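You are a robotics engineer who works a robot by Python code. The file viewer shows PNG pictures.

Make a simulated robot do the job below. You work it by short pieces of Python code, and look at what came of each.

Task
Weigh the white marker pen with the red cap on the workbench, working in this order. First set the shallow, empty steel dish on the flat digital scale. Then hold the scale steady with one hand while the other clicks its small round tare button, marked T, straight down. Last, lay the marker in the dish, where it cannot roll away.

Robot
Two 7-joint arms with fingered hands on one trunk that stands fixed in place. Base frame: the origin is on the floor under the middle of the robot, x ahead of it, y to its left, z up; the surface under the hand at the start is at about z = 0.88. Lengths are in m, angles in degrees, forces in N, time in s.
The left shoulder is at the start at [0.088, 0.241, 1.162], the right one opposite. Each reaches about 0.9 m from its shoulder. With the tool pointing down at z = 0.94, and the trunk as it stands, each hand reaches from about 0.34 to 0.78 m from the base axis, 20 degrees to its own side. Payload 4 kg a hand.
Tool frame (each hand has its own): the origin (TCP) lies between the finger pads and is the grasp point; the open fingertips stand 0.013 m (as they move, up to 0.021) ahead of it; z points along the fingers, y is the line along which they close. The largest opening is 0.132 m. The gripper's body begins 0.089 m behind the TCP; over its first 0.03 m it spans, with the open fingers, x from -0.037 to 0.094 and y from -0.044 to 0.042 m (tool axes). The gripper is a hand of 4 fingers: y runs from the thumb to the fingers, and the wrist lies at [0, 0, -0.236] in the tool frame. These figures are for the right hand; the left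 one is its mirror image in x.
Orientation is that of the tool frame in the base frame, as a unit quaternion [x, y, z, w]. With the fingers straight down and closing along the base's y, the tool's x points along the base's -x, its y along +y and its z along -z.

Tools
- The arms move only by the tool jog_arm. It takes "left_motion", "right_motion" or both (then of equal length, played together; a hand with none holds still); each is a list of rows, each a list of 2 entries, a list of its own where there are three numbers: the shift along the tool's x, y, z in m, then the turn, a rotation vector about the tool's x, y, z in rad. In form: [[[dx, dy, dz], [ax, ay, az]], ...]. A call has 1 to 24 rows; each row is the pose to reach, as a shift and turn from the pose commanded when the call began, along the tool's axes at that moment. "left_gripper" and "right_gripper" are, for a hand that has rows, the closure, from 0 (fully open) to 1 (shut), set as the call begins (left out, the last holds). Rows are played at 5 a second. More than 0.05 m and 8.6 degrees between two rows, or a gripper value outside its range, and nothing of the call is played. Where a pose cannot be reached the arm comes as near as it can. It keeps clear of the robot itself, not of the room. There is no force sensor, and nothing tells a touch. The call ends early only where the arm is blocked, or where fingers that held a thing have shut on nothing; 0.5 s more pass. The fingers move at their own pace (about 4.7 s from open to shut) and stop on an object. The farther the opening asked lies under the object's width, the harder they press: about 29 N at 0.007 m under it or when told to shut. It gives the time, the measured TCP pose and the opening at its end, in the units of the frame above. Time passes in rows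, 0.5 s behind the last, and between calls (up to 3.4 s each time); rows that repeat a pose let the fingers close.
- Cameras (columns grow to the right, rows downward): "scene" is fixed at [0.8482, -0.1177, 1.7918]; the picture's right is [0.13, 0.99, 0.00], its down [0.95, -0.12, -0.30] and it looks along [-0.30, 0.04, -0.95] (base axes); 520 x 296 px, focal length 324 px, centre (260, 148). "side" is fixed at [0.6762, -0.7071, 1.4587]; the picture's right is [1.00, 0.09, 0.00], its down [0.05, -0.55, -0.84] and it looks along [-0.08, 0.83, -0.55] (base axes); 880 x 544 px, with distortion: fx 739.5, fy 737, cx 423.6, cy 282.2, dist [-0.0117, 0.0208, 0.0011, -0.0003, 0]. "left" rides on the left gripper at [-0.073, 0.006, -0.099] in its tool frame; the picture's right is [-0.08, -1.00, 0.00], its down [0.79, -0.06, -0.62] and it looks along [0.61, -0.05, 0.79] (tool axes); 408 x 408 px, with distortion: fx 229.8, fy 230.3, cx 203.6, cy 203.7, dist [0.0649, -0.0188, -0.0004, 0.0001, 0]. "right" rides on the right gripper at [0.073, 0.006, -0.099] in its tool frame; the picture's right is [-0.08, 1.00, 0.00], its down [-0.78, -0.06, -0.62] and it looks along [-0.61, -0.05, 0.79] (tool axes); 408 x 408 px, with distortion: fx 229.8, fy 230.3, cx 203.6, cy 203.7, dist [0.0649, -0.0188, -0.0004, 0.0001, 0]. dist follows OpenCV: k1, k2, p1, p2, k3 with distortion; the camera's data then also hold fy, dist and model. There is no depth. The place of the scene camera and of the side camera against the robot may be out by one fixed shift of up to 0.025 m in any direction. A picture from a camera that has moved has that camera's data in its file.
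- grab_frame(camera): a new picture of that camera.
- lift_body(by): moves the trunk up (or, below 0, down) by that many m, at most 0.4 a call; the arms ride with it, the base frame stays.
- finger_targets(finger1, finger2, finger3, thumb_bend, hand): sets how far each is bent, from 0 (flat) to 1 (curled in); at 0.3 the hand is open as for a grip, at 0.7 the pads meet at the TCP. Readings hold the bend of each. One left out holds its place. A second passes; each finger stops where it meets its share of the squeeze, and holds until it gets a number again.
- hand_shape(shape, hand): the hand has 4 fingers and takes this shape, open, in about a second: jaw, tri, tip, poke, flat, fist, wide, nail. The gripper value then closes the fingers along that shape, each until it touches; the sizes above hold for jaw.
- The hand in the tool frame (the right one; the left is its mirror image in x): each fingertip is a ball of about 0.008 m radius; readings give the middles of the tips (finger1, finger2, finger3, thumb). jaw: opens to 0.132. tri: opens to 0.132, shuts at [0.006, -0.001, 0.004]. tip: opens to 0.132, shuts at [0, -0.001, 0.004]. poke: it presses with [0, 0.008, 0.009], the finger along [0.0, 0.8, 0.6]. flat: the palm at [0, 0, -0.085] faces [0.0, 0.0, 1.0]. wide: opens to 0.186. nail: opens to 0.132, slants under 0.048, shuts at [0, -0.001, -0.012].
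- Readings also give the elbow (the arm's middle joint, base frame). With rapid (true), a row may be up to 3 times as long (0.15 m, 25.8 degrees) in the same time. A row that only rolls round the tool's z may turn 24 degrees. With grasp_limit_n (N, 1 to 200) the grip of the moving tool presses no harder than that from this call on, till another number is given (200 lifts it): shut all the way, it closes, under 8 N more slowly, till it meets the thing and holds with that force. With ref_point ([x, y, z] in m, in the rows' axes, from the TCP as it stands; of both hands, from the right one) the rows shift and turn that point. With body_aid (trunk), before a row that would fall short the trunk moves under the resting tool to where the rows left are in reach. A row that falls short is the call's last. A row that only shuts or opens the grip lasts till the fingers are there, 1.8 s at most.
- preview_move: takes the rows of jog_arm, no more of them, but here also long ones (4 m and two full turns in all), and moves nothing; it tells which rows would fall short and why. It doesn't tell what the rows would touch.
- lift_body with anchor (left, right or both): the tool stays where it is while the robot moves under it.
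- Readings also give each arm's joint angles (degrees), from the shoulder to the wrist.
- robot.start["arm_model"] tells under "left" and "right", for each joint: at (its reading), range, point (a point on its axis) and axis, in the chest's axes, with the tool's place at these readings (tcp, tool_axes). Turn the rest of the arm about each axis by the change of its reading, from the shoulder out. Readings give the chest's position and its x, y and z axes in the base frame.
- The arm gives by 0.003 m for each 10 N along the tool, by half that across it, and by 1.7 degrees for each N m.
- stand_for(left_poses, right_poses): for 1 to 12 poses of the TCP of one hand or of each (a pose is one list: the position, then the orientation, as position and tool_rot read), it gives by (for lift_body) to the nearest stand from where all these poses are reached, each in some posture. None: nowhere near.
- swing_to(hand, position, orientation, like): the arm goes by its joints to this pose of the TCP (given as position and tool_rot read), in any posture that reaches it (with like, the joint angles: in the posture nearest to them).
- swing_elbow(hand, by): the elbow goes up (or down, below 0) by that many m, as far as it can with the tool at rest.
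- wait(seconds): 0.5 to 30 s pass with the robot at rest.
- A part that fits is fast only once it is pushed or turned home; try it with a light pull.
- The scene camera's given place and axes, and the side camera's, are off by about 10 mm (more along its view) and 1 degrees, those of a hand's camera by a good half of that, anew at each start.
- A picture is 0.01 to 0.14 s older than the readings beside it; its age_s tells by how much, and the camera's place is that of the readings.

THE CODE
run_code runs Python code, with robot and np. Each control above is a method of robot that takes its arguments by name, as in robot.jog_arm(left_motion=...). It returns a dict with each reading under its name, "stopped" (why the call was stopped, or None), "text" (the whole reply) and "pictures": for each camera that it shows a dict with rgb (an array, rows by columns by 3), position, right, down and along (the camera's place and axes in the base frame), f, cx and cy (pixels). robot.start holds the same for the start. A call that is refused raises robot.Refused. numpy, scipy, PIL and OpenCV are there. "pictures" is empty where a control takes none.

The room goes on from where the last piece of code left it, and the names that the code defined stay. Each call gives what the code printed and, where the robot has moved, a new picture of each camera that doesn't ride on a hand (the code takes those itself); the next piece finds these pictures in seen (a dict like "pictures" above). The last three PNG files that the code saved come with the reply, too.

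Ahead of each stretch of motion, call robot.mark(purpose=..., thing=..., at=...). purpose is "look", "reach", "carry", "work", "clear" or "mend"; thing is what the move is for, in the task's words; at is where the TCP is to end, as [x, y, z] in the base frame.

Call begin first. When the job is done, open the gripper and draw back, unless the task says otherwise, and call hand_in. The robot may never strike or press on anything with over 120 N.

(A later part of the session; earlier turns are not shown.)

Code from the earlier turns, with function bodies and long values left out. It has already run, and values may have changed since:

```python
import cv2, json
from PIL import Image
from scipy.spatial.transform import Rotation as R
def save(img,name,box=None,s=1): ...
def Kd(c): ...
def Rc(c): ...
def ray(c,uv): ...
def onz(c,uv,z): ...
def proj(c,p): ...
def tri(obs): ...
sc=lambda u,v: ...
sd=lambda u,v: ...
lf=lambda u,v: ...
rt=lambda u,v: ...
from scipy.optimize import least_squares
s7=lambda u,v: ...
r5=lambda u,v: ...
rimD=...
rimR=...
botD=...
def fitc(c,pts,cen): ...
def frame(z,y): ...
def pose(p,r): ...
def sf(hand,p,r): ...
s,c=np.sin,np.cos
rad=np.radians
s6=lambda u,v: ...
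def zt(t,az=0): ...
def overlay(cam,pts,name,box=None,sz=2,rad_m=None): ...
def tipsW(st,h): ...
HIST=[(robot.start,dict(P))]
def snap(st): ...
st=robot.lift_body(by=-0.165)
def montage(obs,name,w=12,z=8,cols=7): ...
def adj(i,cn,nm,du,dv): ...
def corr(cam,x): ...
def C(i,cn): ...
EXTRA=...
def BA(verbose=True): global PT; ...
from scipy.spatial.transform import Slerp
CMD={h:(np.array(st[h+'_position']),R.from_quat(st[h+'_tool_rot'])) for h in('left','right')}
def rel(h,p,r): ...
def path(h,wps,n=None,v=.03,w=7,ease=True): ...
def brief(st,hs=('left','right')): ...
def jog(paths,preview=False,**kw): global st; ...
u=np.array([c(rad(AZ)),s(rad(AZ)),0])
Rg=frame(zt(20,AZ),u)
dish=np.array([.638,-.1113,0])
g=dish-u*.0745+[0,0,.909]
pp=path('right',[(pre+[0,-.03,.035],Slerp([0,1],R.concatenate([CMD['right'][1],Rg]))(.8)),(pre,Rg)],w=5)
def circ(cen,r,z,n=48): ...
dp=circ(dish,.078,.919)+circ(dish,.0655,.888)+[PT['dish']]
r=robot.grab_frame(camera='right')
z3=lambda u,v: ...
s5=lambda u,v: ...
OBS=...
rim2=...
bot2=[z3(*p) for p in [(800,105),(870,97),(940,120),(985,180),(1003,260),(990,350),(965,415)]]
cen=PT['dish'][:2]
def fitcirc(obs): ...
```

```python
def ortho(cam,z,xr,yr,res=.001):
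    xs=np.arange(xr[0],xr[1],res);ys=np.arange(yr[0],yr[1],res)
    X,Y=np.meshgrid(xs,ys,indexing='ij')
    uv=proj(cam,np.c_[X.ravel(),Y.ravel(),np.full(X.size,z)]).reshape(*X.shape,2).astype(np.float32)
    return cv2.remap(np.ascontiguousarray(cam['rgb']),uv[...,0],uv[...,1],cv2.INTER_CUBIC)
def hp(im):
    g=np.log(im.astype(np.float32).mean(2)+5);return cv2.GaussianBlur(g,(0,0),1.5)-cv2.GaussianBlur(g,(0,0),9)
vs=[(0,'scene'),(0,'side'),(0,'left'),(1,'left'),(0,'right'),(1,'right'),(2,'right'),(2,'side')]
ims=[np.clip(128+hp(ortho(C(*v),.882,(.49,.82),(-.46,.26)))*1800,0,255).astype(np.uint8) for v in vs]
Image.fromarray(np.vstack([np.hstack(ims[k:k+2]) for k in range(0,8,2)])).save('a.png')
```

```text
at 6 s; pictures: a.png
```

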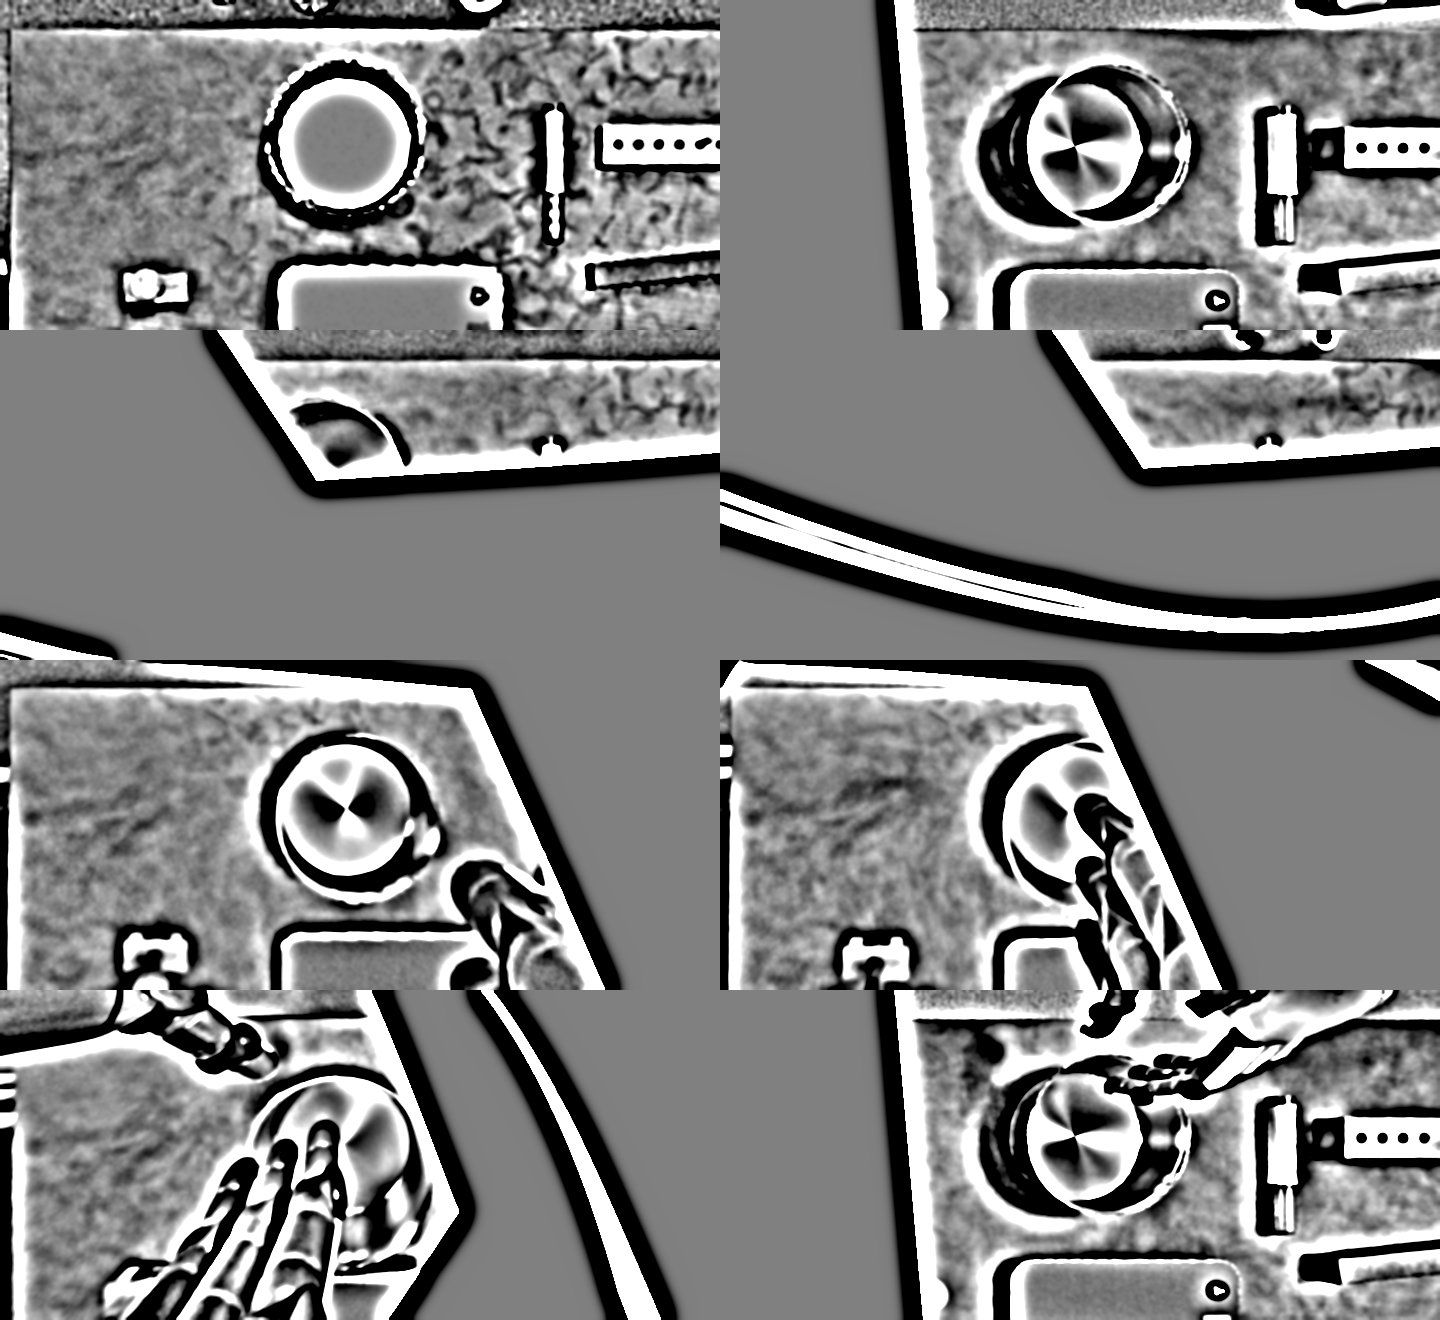

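```python
dish=np.array([.6362,-.1158,0])
g=dish-u*.0695+[0,0,.9095]
robot.mark(purpose='reach',thing='steel dish',at=[float(v) for v in g])
jog({'right':path('right',[(g,Rg)],v=.012)})
Q=snap(st)
a=Q['right']['rgb']
jog({'right':[CMD['right']]},right_gripper=1.0)
Q=snap(st)
save(np.hstack([a,Q['right']['rgb']]),'a.png',None,2)
save(Q['side']['rgb'],'b.png',(280,300,540,490),4)
```

```text
["right joints allow a turn about the tool's z of: [110.0, -230.0]"]
t 7.6 stopped None chest [0.1858, -0.0002, 0.9999]
right [0.5728, -0.1455, 0.9077] err [-0.0004 -0.0003 -0.0018] [-0.13  0.36  0.21] open 0.0314 [0.6, 0.6, 0.6, 0.6] 
  j [148.3, 49.9, 95.2, 129.7, -81.9, -86.5, 56.2] elbow [0.4321, -0.4813, 1.0802] 
  tips [[0.0231, 0.0235, 0.0057], [-0.0007, 0.0242, 0.0048], [-0.0231, 0.0242, 0.0047], [0.0004, -0.0252, 0.0041]]
["right joints allow a turn about the tool's z of: [110.0, -230.0]"]
t 9.7 stopped None chest [0.186, 0.0, 0.9998]
right [0.5731, -0.1465, 0.9102] err [-0.0001 -0.0013  0.0007] [-0.19  0.27  0.19] open 0.0029 [0.67, 0.7, 0.68, 0.71] 
  j [148.3, 49.9, 95.2, 129.7, -82.1, -86.4, 56.3] elbow [0.4251, -0.4831, 1.0799] 
  tips [[0.0229, 0.0133, 0.0048], [0.001, 0.0083, 0.0056], [-0.0223, 0.012, 0.0049], [-0.0007, -0.007, 0.0032]]
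at 10 s; pictures: scene, side, a.png, b.png
```

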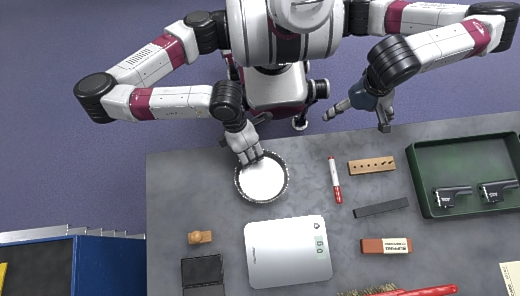

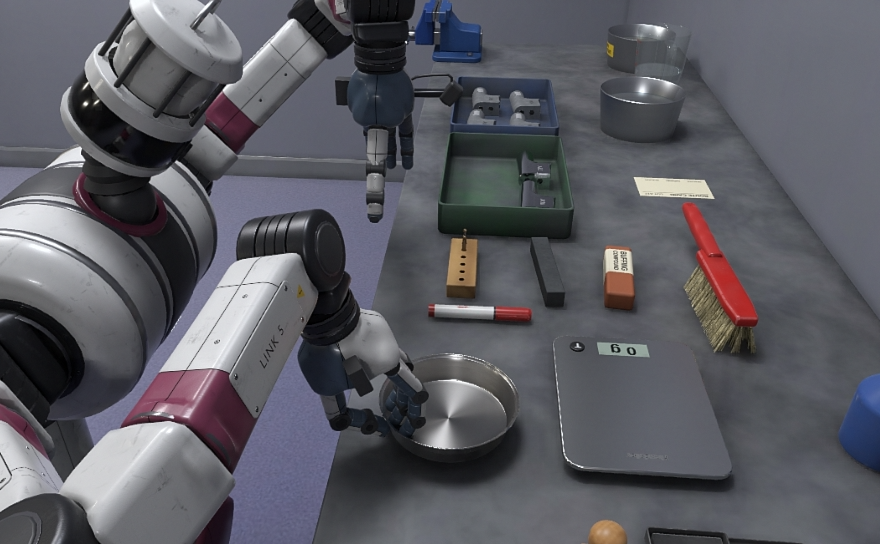

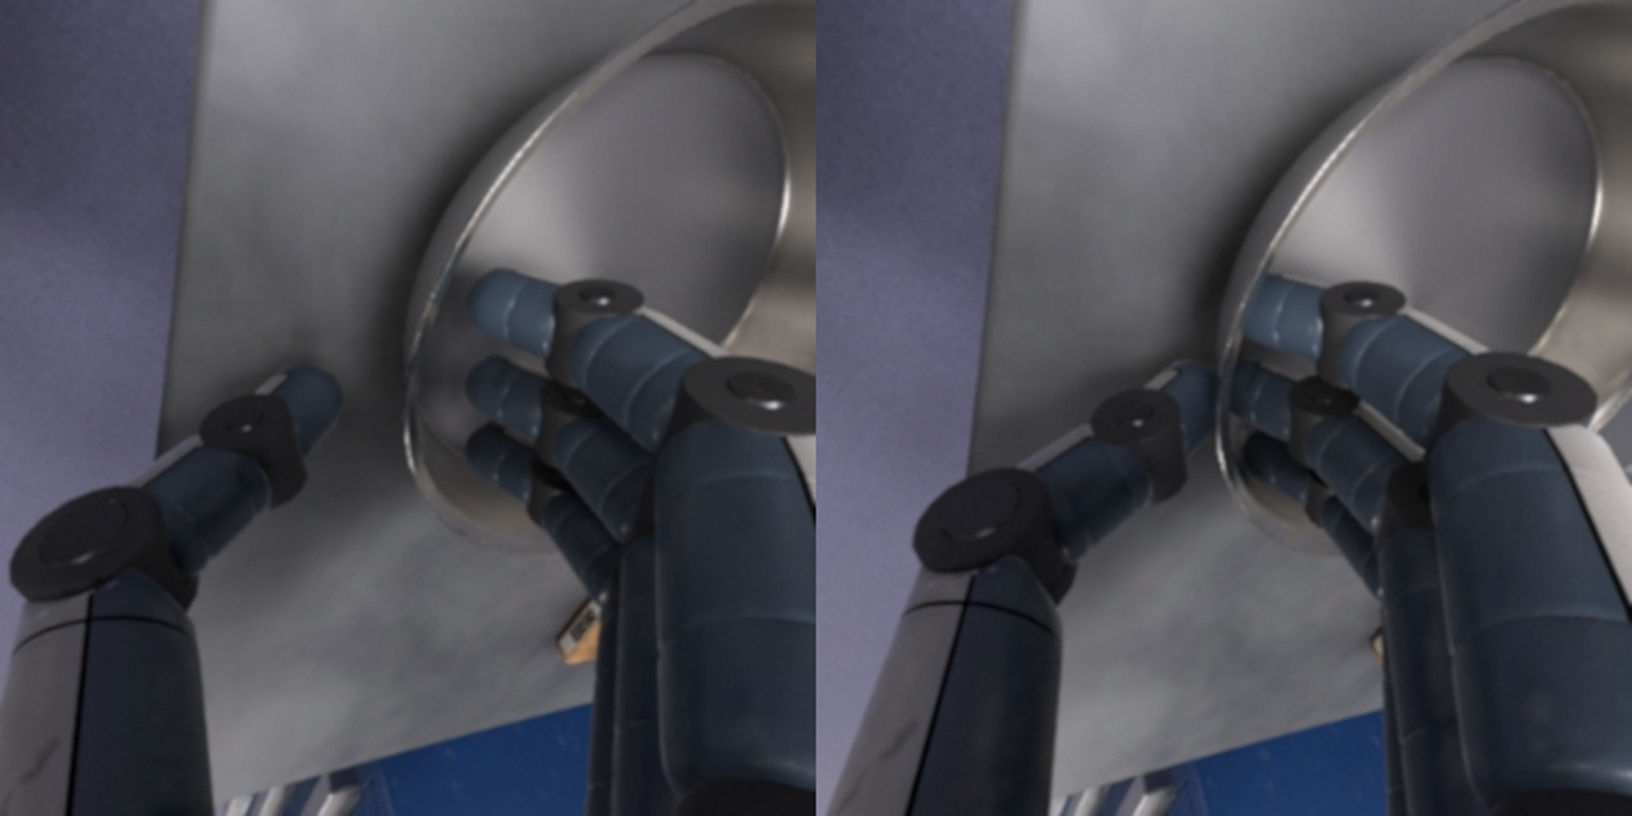

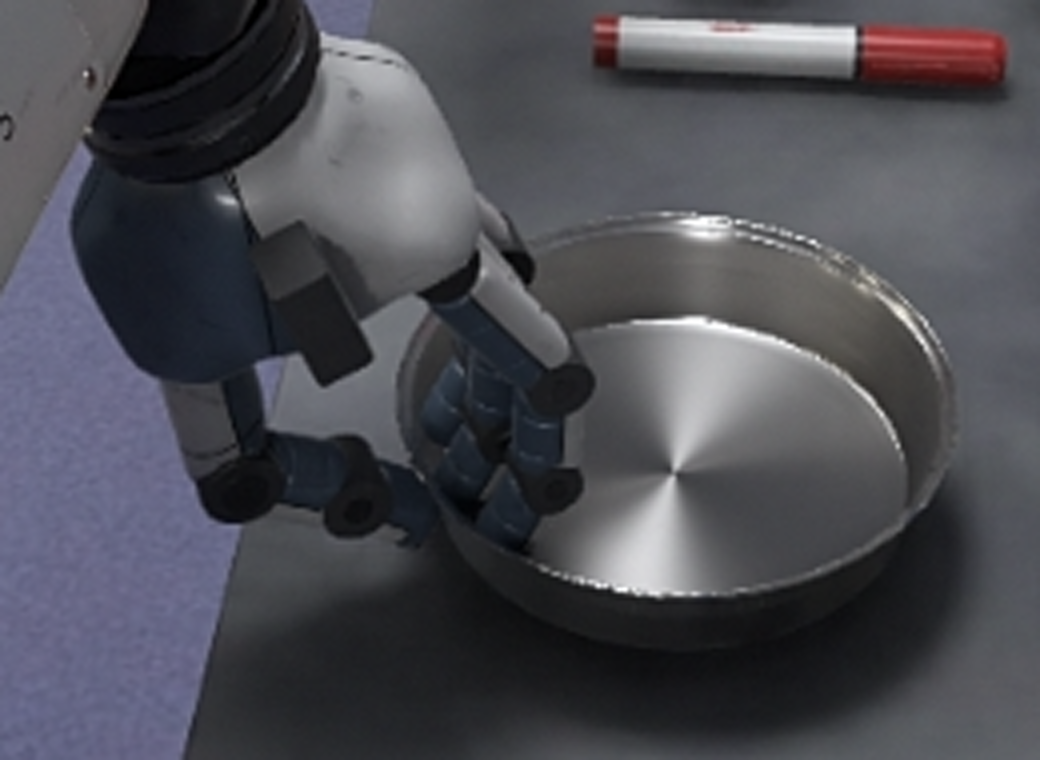

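```python
Dc=C(0,'side')
for p in [(82,160),(135,780),(200,95),(820,134),(935,240),(1148,860),(300,885),(1050,935),(224,157),(659,224)]: print(p,onz(Dc,s6(*p),.8995))
tgt=np.array([.840,-.094,0])
pl=tgt-u*.0695+[0,0,.9095+.018]
robot.mark(purpose='carry',thing='steel dish',at=[float(v) for v in pl])
jog({'right':path('right',[(g+[0,0,.025],Rg),(g+[.02,.002,.055],Rg)],v=.014)})
Q=snap(st)
d=np.array(st['right_position'])-g
dp=[p+d for p in circ(dish,.0757,.9212)+circ(dish,.0636,.8917)+[PT['dish']]]
overlay(C(-1,'side'),dp,'b.png',(300,260,600,490),4)
save(np.hstack([HIST[-2][1]['right']['rgb'],Q['right']['rgb']]),'a.png',None,2)
```

```text
(82, 160) [0.7572 0.0119 0.8995]
(135, 780) [ 0.7559 -0.1609  0.8995]
(200, 95) [0.783  0.0362 0.8995]
(820, 134) [0.9094 0.034  0.8995]
(935, 240) [0.9254 0.0009 0.8995]
(1148, 860) [ 0.9247 -0.1646  0.8995]
(300, 885) [ 0.7817 -0.1826  0.8995]
(1050, 935) [ 0.9042 -0.1829  0.8995]
(224, 157) [0.7862 0.0155 0.8995]
(659, 224) [0.8713 0.0012 0.8995]
["right joints allow a turn about the tool's z of: [120.0, -220.0]"]
t 11.4 stopped None chest [0.186, -0.0001, 0.9998]
right [0.5914, -0.1426, 0.9626] err [-0.0018  0.0006 -0.0019] [ 0.06  0.58 -0.17] open 0.003 [0.66, 0.69, 0.66, 0.72] 
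  j [153.4, 46.9, 96.7, 120.7, -76.2, -90.1, 51.6] elbow [0.4324, -0.471, 1.1069] 
  tips [[0.0228, 0.014, 0.006], [0.0003, 0.0091, 0.0061], [-0.0228, 0.0128, 0.0061], [0.0001, -0.005, 0.001]]
at 11 s; pictures: scene, side, b.png, a.png
```

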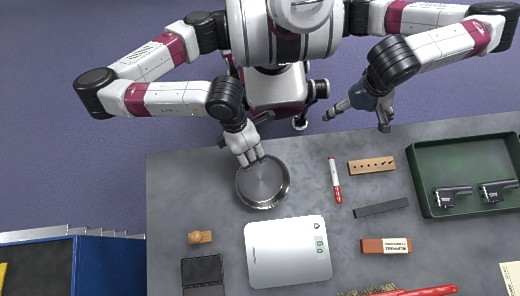

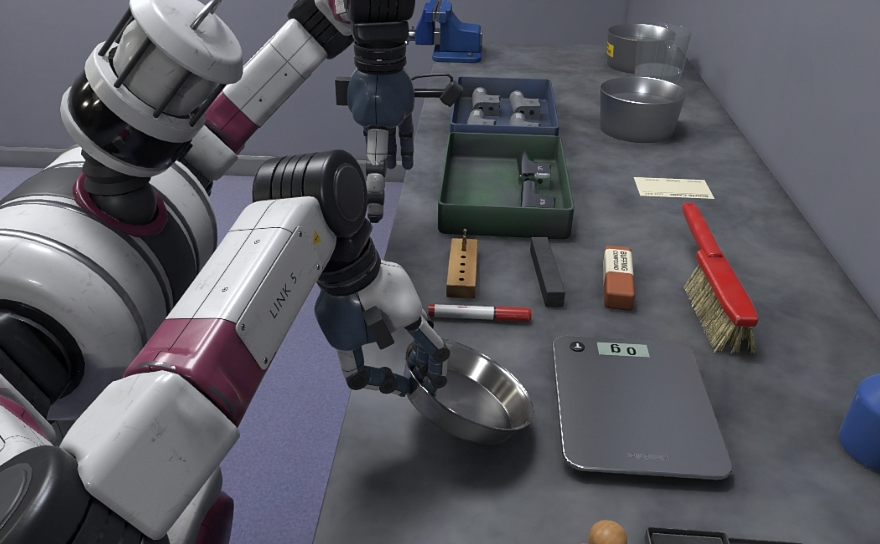

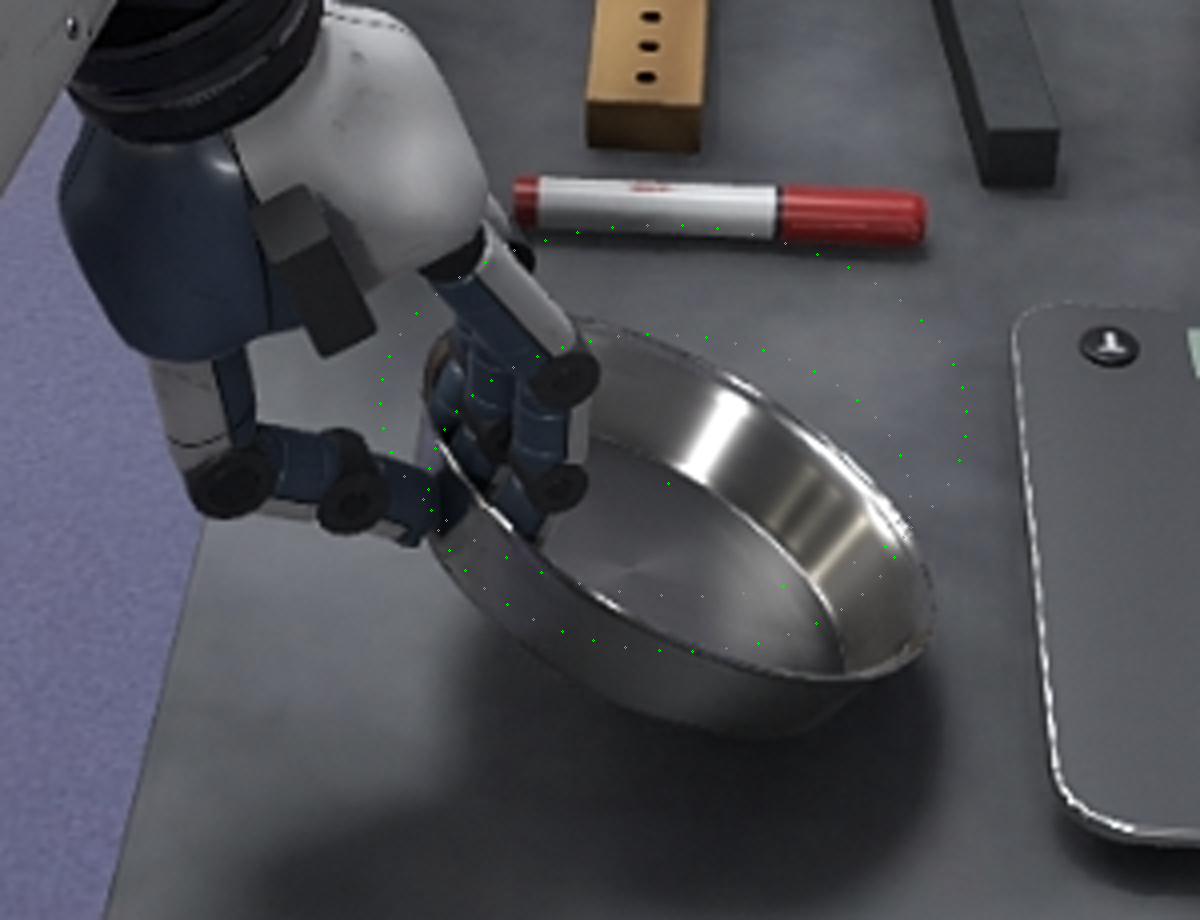

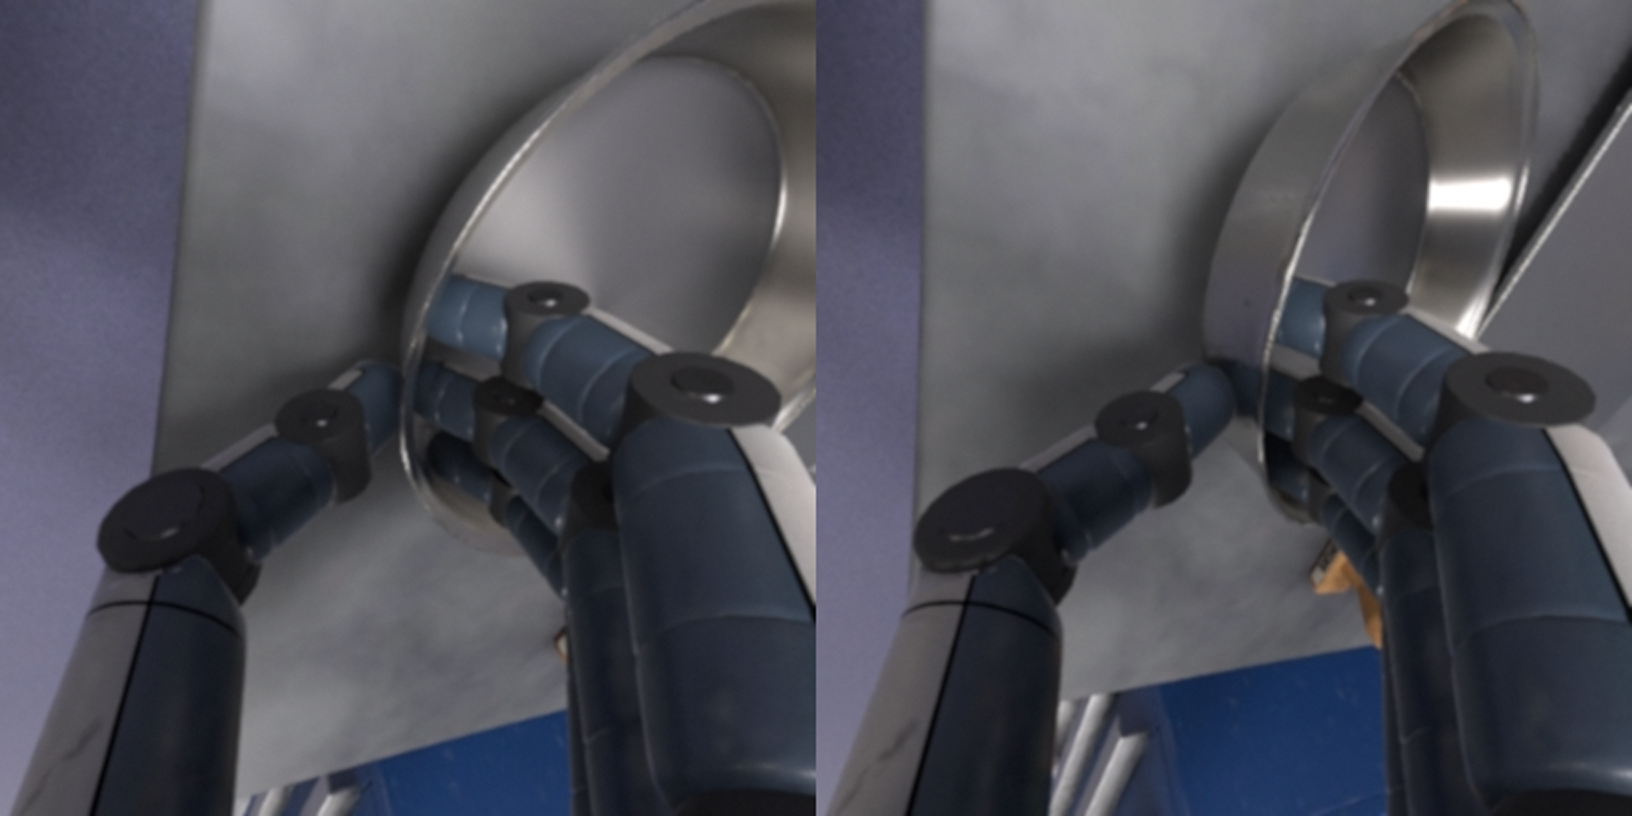

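```python
s4=lambda u,v:(300+(u+.5)/4-.5,260+(v+.5)/4-.5)
rimS=[s4(*p) for p in [(423,380),(440,440),(500,515),(600,597),(700,650),(800,678),(880,672),(928,635),(933,580),(900,510),(830,440),(740,378),(650,335),(590,318)]]
botS=[s4(*p) for p in [(600,438),(690,475),(770,532),(820,592),(843,650)]]
rimH=[rt(*p) for p in [(1262,430),(1272,330),(1300,230),(1350,130),(1410,50),(1537,60),(1532,150),(1512,250),(1285,505)]]
botH=[rt(*p) for p in [(1415,100),(1428,160),(1424,230),(1412,285)]]
def fitdish(obs,x0):
    def f(x):
        n=R.from_rotvec([x[3],x[4],0]).apply([0,0,1]);r=[]
        for cm,pts,h,rr in obs:
            M=R.from_rotvec([x[3],x[4],0])
            cur=proj(cm,M.apply(np.array(circ([0,0],rr,h,1440)))+x[:3])
            for p in pts: r.append(np.linalg.norm(cur-p,axis=1).min())
        return r
    o=least_squares(f,x0,x_scale=[.01,.01,.01,.1,.1],diff_step=1e-4);return o.x,np.abs(o.fun).max()
x,e=fitdish([(C(-1,'side'),rimS,.0295,.0753),(C(-1,'side'),botS,0,.0636),(C(-1,'right'),rimH,.0295,.0753),(C(-1,'right'),botH,0,.0636)],[.645,-.12,.915,-.2,.42])
M=R.from_rotvec([x[3],x[4],0])
print(x,e,np.degrees(M.magnitude()),'lowest floor edge',(M.apply(np.array(circ([0,0],.0645,0)))+x[:3])[:,2].min())
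for t in tipsW(st,'right'):
    q=M.inv().apply(t-x[:3]);print(np.hypot(*q[:2]),q[2])
for t in tipsW(HIST[-2][0],'right'):
    q=t-PT['dish'];print(np.hypot(*q[:2]),q[2])
im=Q['side']['rgb'];save((255*(im/255.)**.55).astype(np.uint8),'a.png',(380,320,560,500),6)
```

```text
[ 0.6471 -0.1194  0.9188 -0.1844  0.4161] 2.257271466537289 26.07404341414693 lowest floor edge 0.8904801509678689
0.0644947032684587 0.018565989226786983
0.06269687913834776 0.015053507438071038
0.06333679908801226 0.017753341298656383
0.07618982377503047 0.008556423136398565
0.06010623726085552 0.01841673179340586
0.0602851610913874 0.01600237317999742
0.06148901127100849 0.017931138396832358
0.07551162393813711 0.013112503872813375
at 11 s; pictures: a.png
```

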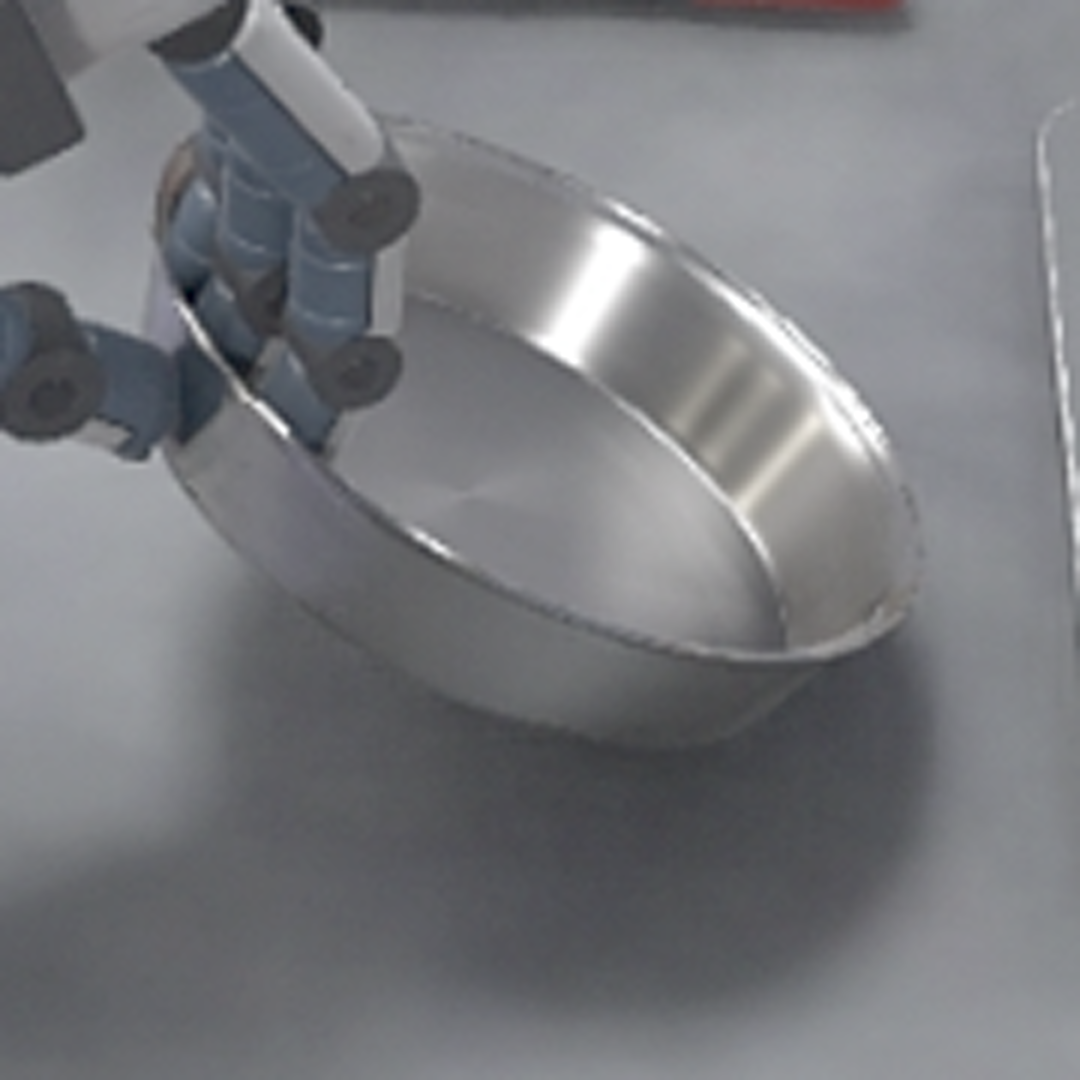

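```python
def ydir(a): return np.array([c(rad(a)),s(rad(a)),0])
dish2=np.array([.641,-.121,0]);g2=dish2-u*.0695+[0,0,.9095]
for t in (6,9,12):
    Rw=frame(zt(t,5),ydir(95))
    print(t);jog({'right':[(g2,Rg),(g2+[0,0,.05],Rg),(dish2+[0,0,.98],Rw),(dish2+[0,0,.905],Rw),(dish2+[0,0,.95],Rw),(tgt+[0,0,.95],Rw),(tgt+[0,0,.923],Rw),(tgt+[-.005,0,.975],Rw)]},preview=True)
```

```text
6
8 rows every row is in reach
right fingertips at the last pose, as now bent (base frame): [[0.811, -0.082, 0.965], [0.835, -0.085, 0.967], [0.857, -0.079, 0.969], [0.835, -0.099, 0.972]]
9
8 rows every row is in reach
right fingertips at the last pose, as now bent (base frame): [[0.812, -0.082, 0.963], [0.835, -0.085, 0.967], [0.857, -0.079, 0.97], [0.836, -0.099, 0.972]]
12
8 rows every row is in reach
right fingertips at the last pose, as now bent (base frame): [[0.812, -0.082, 0.962], [0.835, -0.085, 0.967], [0.857, -0.079, 0.972], [0.836, -0.099, 0.972]]
at 11 s; pictures: scene, side
```

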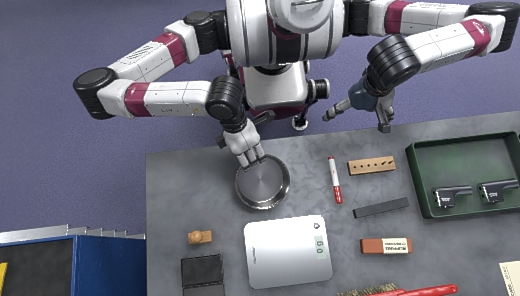

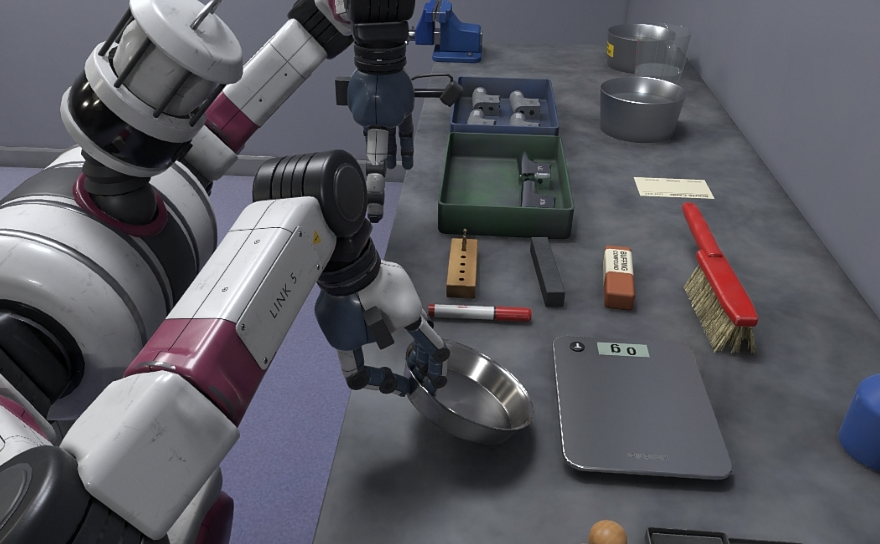

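```python
robot.mark(purpose='mend',thing='steel dish',at=[float(v) for v in g2])
jog({'right':path('right',[(g2+u*.005+[0,0,.027],Rg),(g2,Rg)],v=.011)})
Q=snap(st)
dp=circ(dish2,.0757,.9212)+circ(dish2,.0636,.8917)+[dish2+[0,0,.8917]]
overlay(C(-1,'side'),dp,'b.png',(300,260,600,490),4)
```

```text
["right joints allow a turn about the tool's z of: [120.0, -220.0]"]
t 13.1 stopped None chest [0.186, 0.0, 0.9995]
right [0.5777, -0.1497, 0.9104] err [-0.0003  0.0007  0.0009] [ 0.21 -0.05 -0.25] open 0.0025 [0.68, 0.71, 0.69, 0.71] 
  j [149.1, 50.9, 94.1, 129.1, -82.1, -85.7, 55.0] elbow [0.4235, -0.4888, 1.0756] 
  tips [[0.0231, 0.0112, 0.0033], [0.0003, 0.0062, 0.0047], [-0.0231, 0.0104, 0.0054], [0.0002, -0.0086, 0.0033]]
at 13 s; pictures: scene, side, b.png
```

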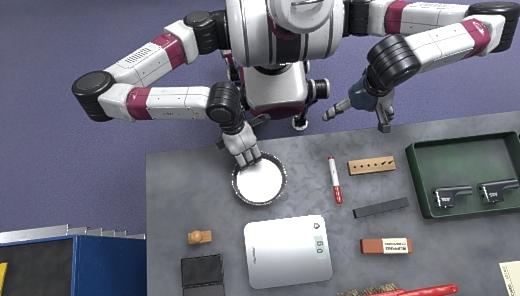

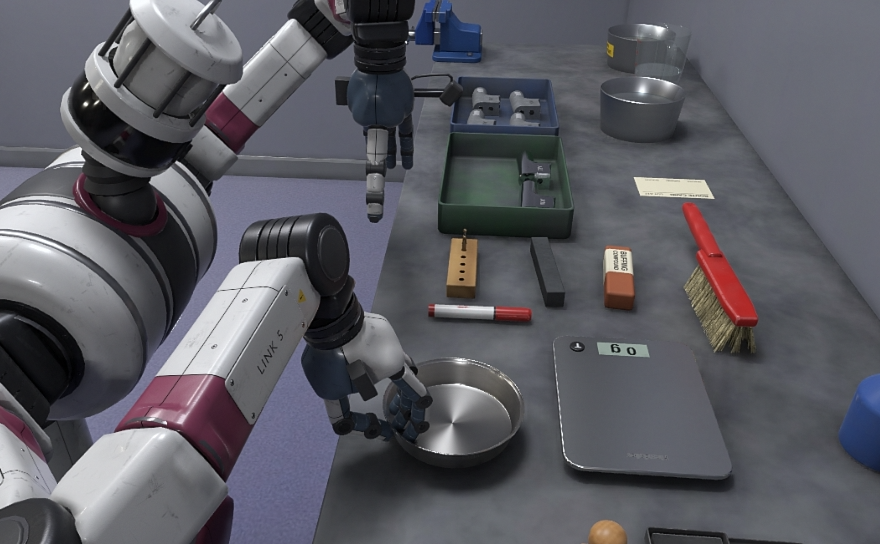

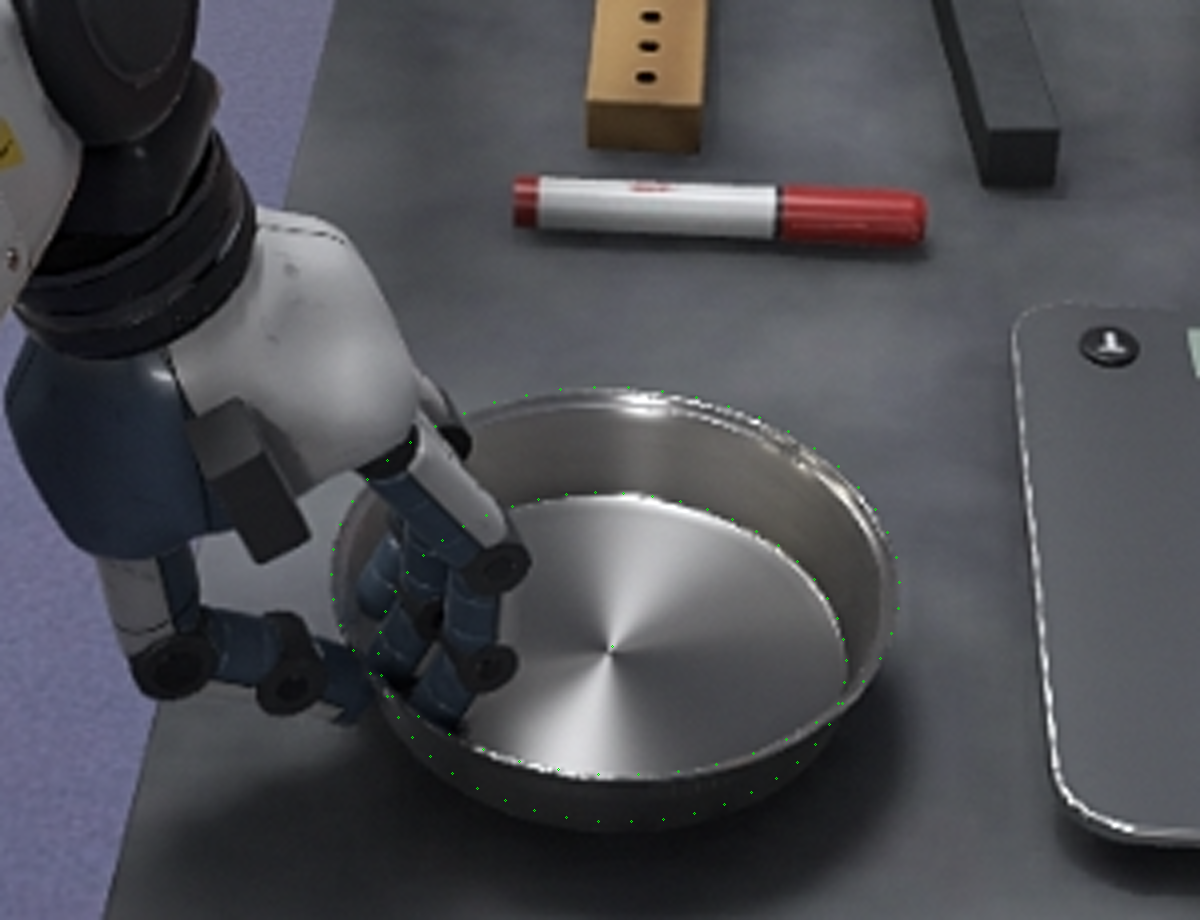

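```python
Rw=frame(zt(7,5),ydir(95))
dish2=np.array([.6402,-.1212,0])
robot.mark(purpose='mend',thing='steel dish',at=[.641,-.121,.908])
jog({'right':[CMD['right']]},right_gripper=0.85)
jog({'right':path('right',[(g2-u*.008+[0,0,.04],Rg),(dish2+[-.02,-.01,.968],Slerp([0,1],R.concatenate([Rg,Rw]))(.7)),(dish2+[0,0,.958],Rw)],v=.02,w=6)},right_gripper=0.0)
st=robot.hand_shape(shape='wide',hand='right');brief(st,['right'])
Q=snap(st)
dp=circ(dish2,.0757,.9212)+circ(dish2,.0636,.8917)+[dish2+[0,0,.8917]]
overlay(C(-1,'side'),dp,'b.png',(300,260,600,490),4)
overlay(C(-1,'right'),dp+[PT['T']],'a.png',None,3)
```

```text
["right joints allow a turn about the tool's z of: [120.0, -220.0]"]
t 14.3 stopped None chest [0.1862, 0.0, 0.9994]
right [0.5782, -0.1504, 0.9082] err [ 0.0002 -0.     -0.0013] [ 0.16  0.12 -0.18] open 0.0206 [0.64, 0.64, 0.64, 0.64] 
  j [149.0, 50.9, 94.0, 129.2, -82.1, -85.7, 55.1] elbow [0.4269, -0.4907, 1.0816] 
  tips [[0.0236, 0.0177, 0.0051], [-0.0007, 0.0178, 0.0048], [-0.023, 0.018, 0.005], [0.0002, -0.0189, 0.003]]
["right joints allow a turn about the tool's z of: [200.0, -150.0]"]
t 17.8 stopped None chest [0.1862, -0.0001, 0.9994]
right [0.6403, -0.1207, 0.9568] err [ 0.0001  0.0005 -0.0012] [0.13 0.35 0.18] open 0.1313 [0.3, 0.3, 0.3, 0.31] 
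  j [147.8, 32.6, 97.8, 99.6, -75.3, -102.2, -25.6] elbow [0.4885, -0.3986, 1.098] 
  tips [[0.023, 0.0747, 0.0054], [-0.0002, 0.0739, 0.0054], [-0.0241, 0.0736, 0.0057], [-0.0007, -0.0761, 0.0025]]
t 18.7 stopped None chest [0.1862, 0.0, 0.9994]
right [0.6398, -0.1205, 0.9577] err [-0.0004  0.0007 -0.0003] [ 0.14  0.46 -0.05] open 0.1845 [0.02, 0.01, 0.01, 0.0] 
  j [147.9, 32.5, 97.8, 99.4, -75.1, -102.3, -25.4] elbow [0.4905, -0.3998, 1.0969] 
  tips [[0.023, 0.1019, -0.0117], [-0.0006, 0.1034, -0.0124], [-0.0226, 0.1016, -0.0124], [0.0, -0.1007, -0.0147]]
at 19 s; pictures: scene, side, b.png, a.png
```

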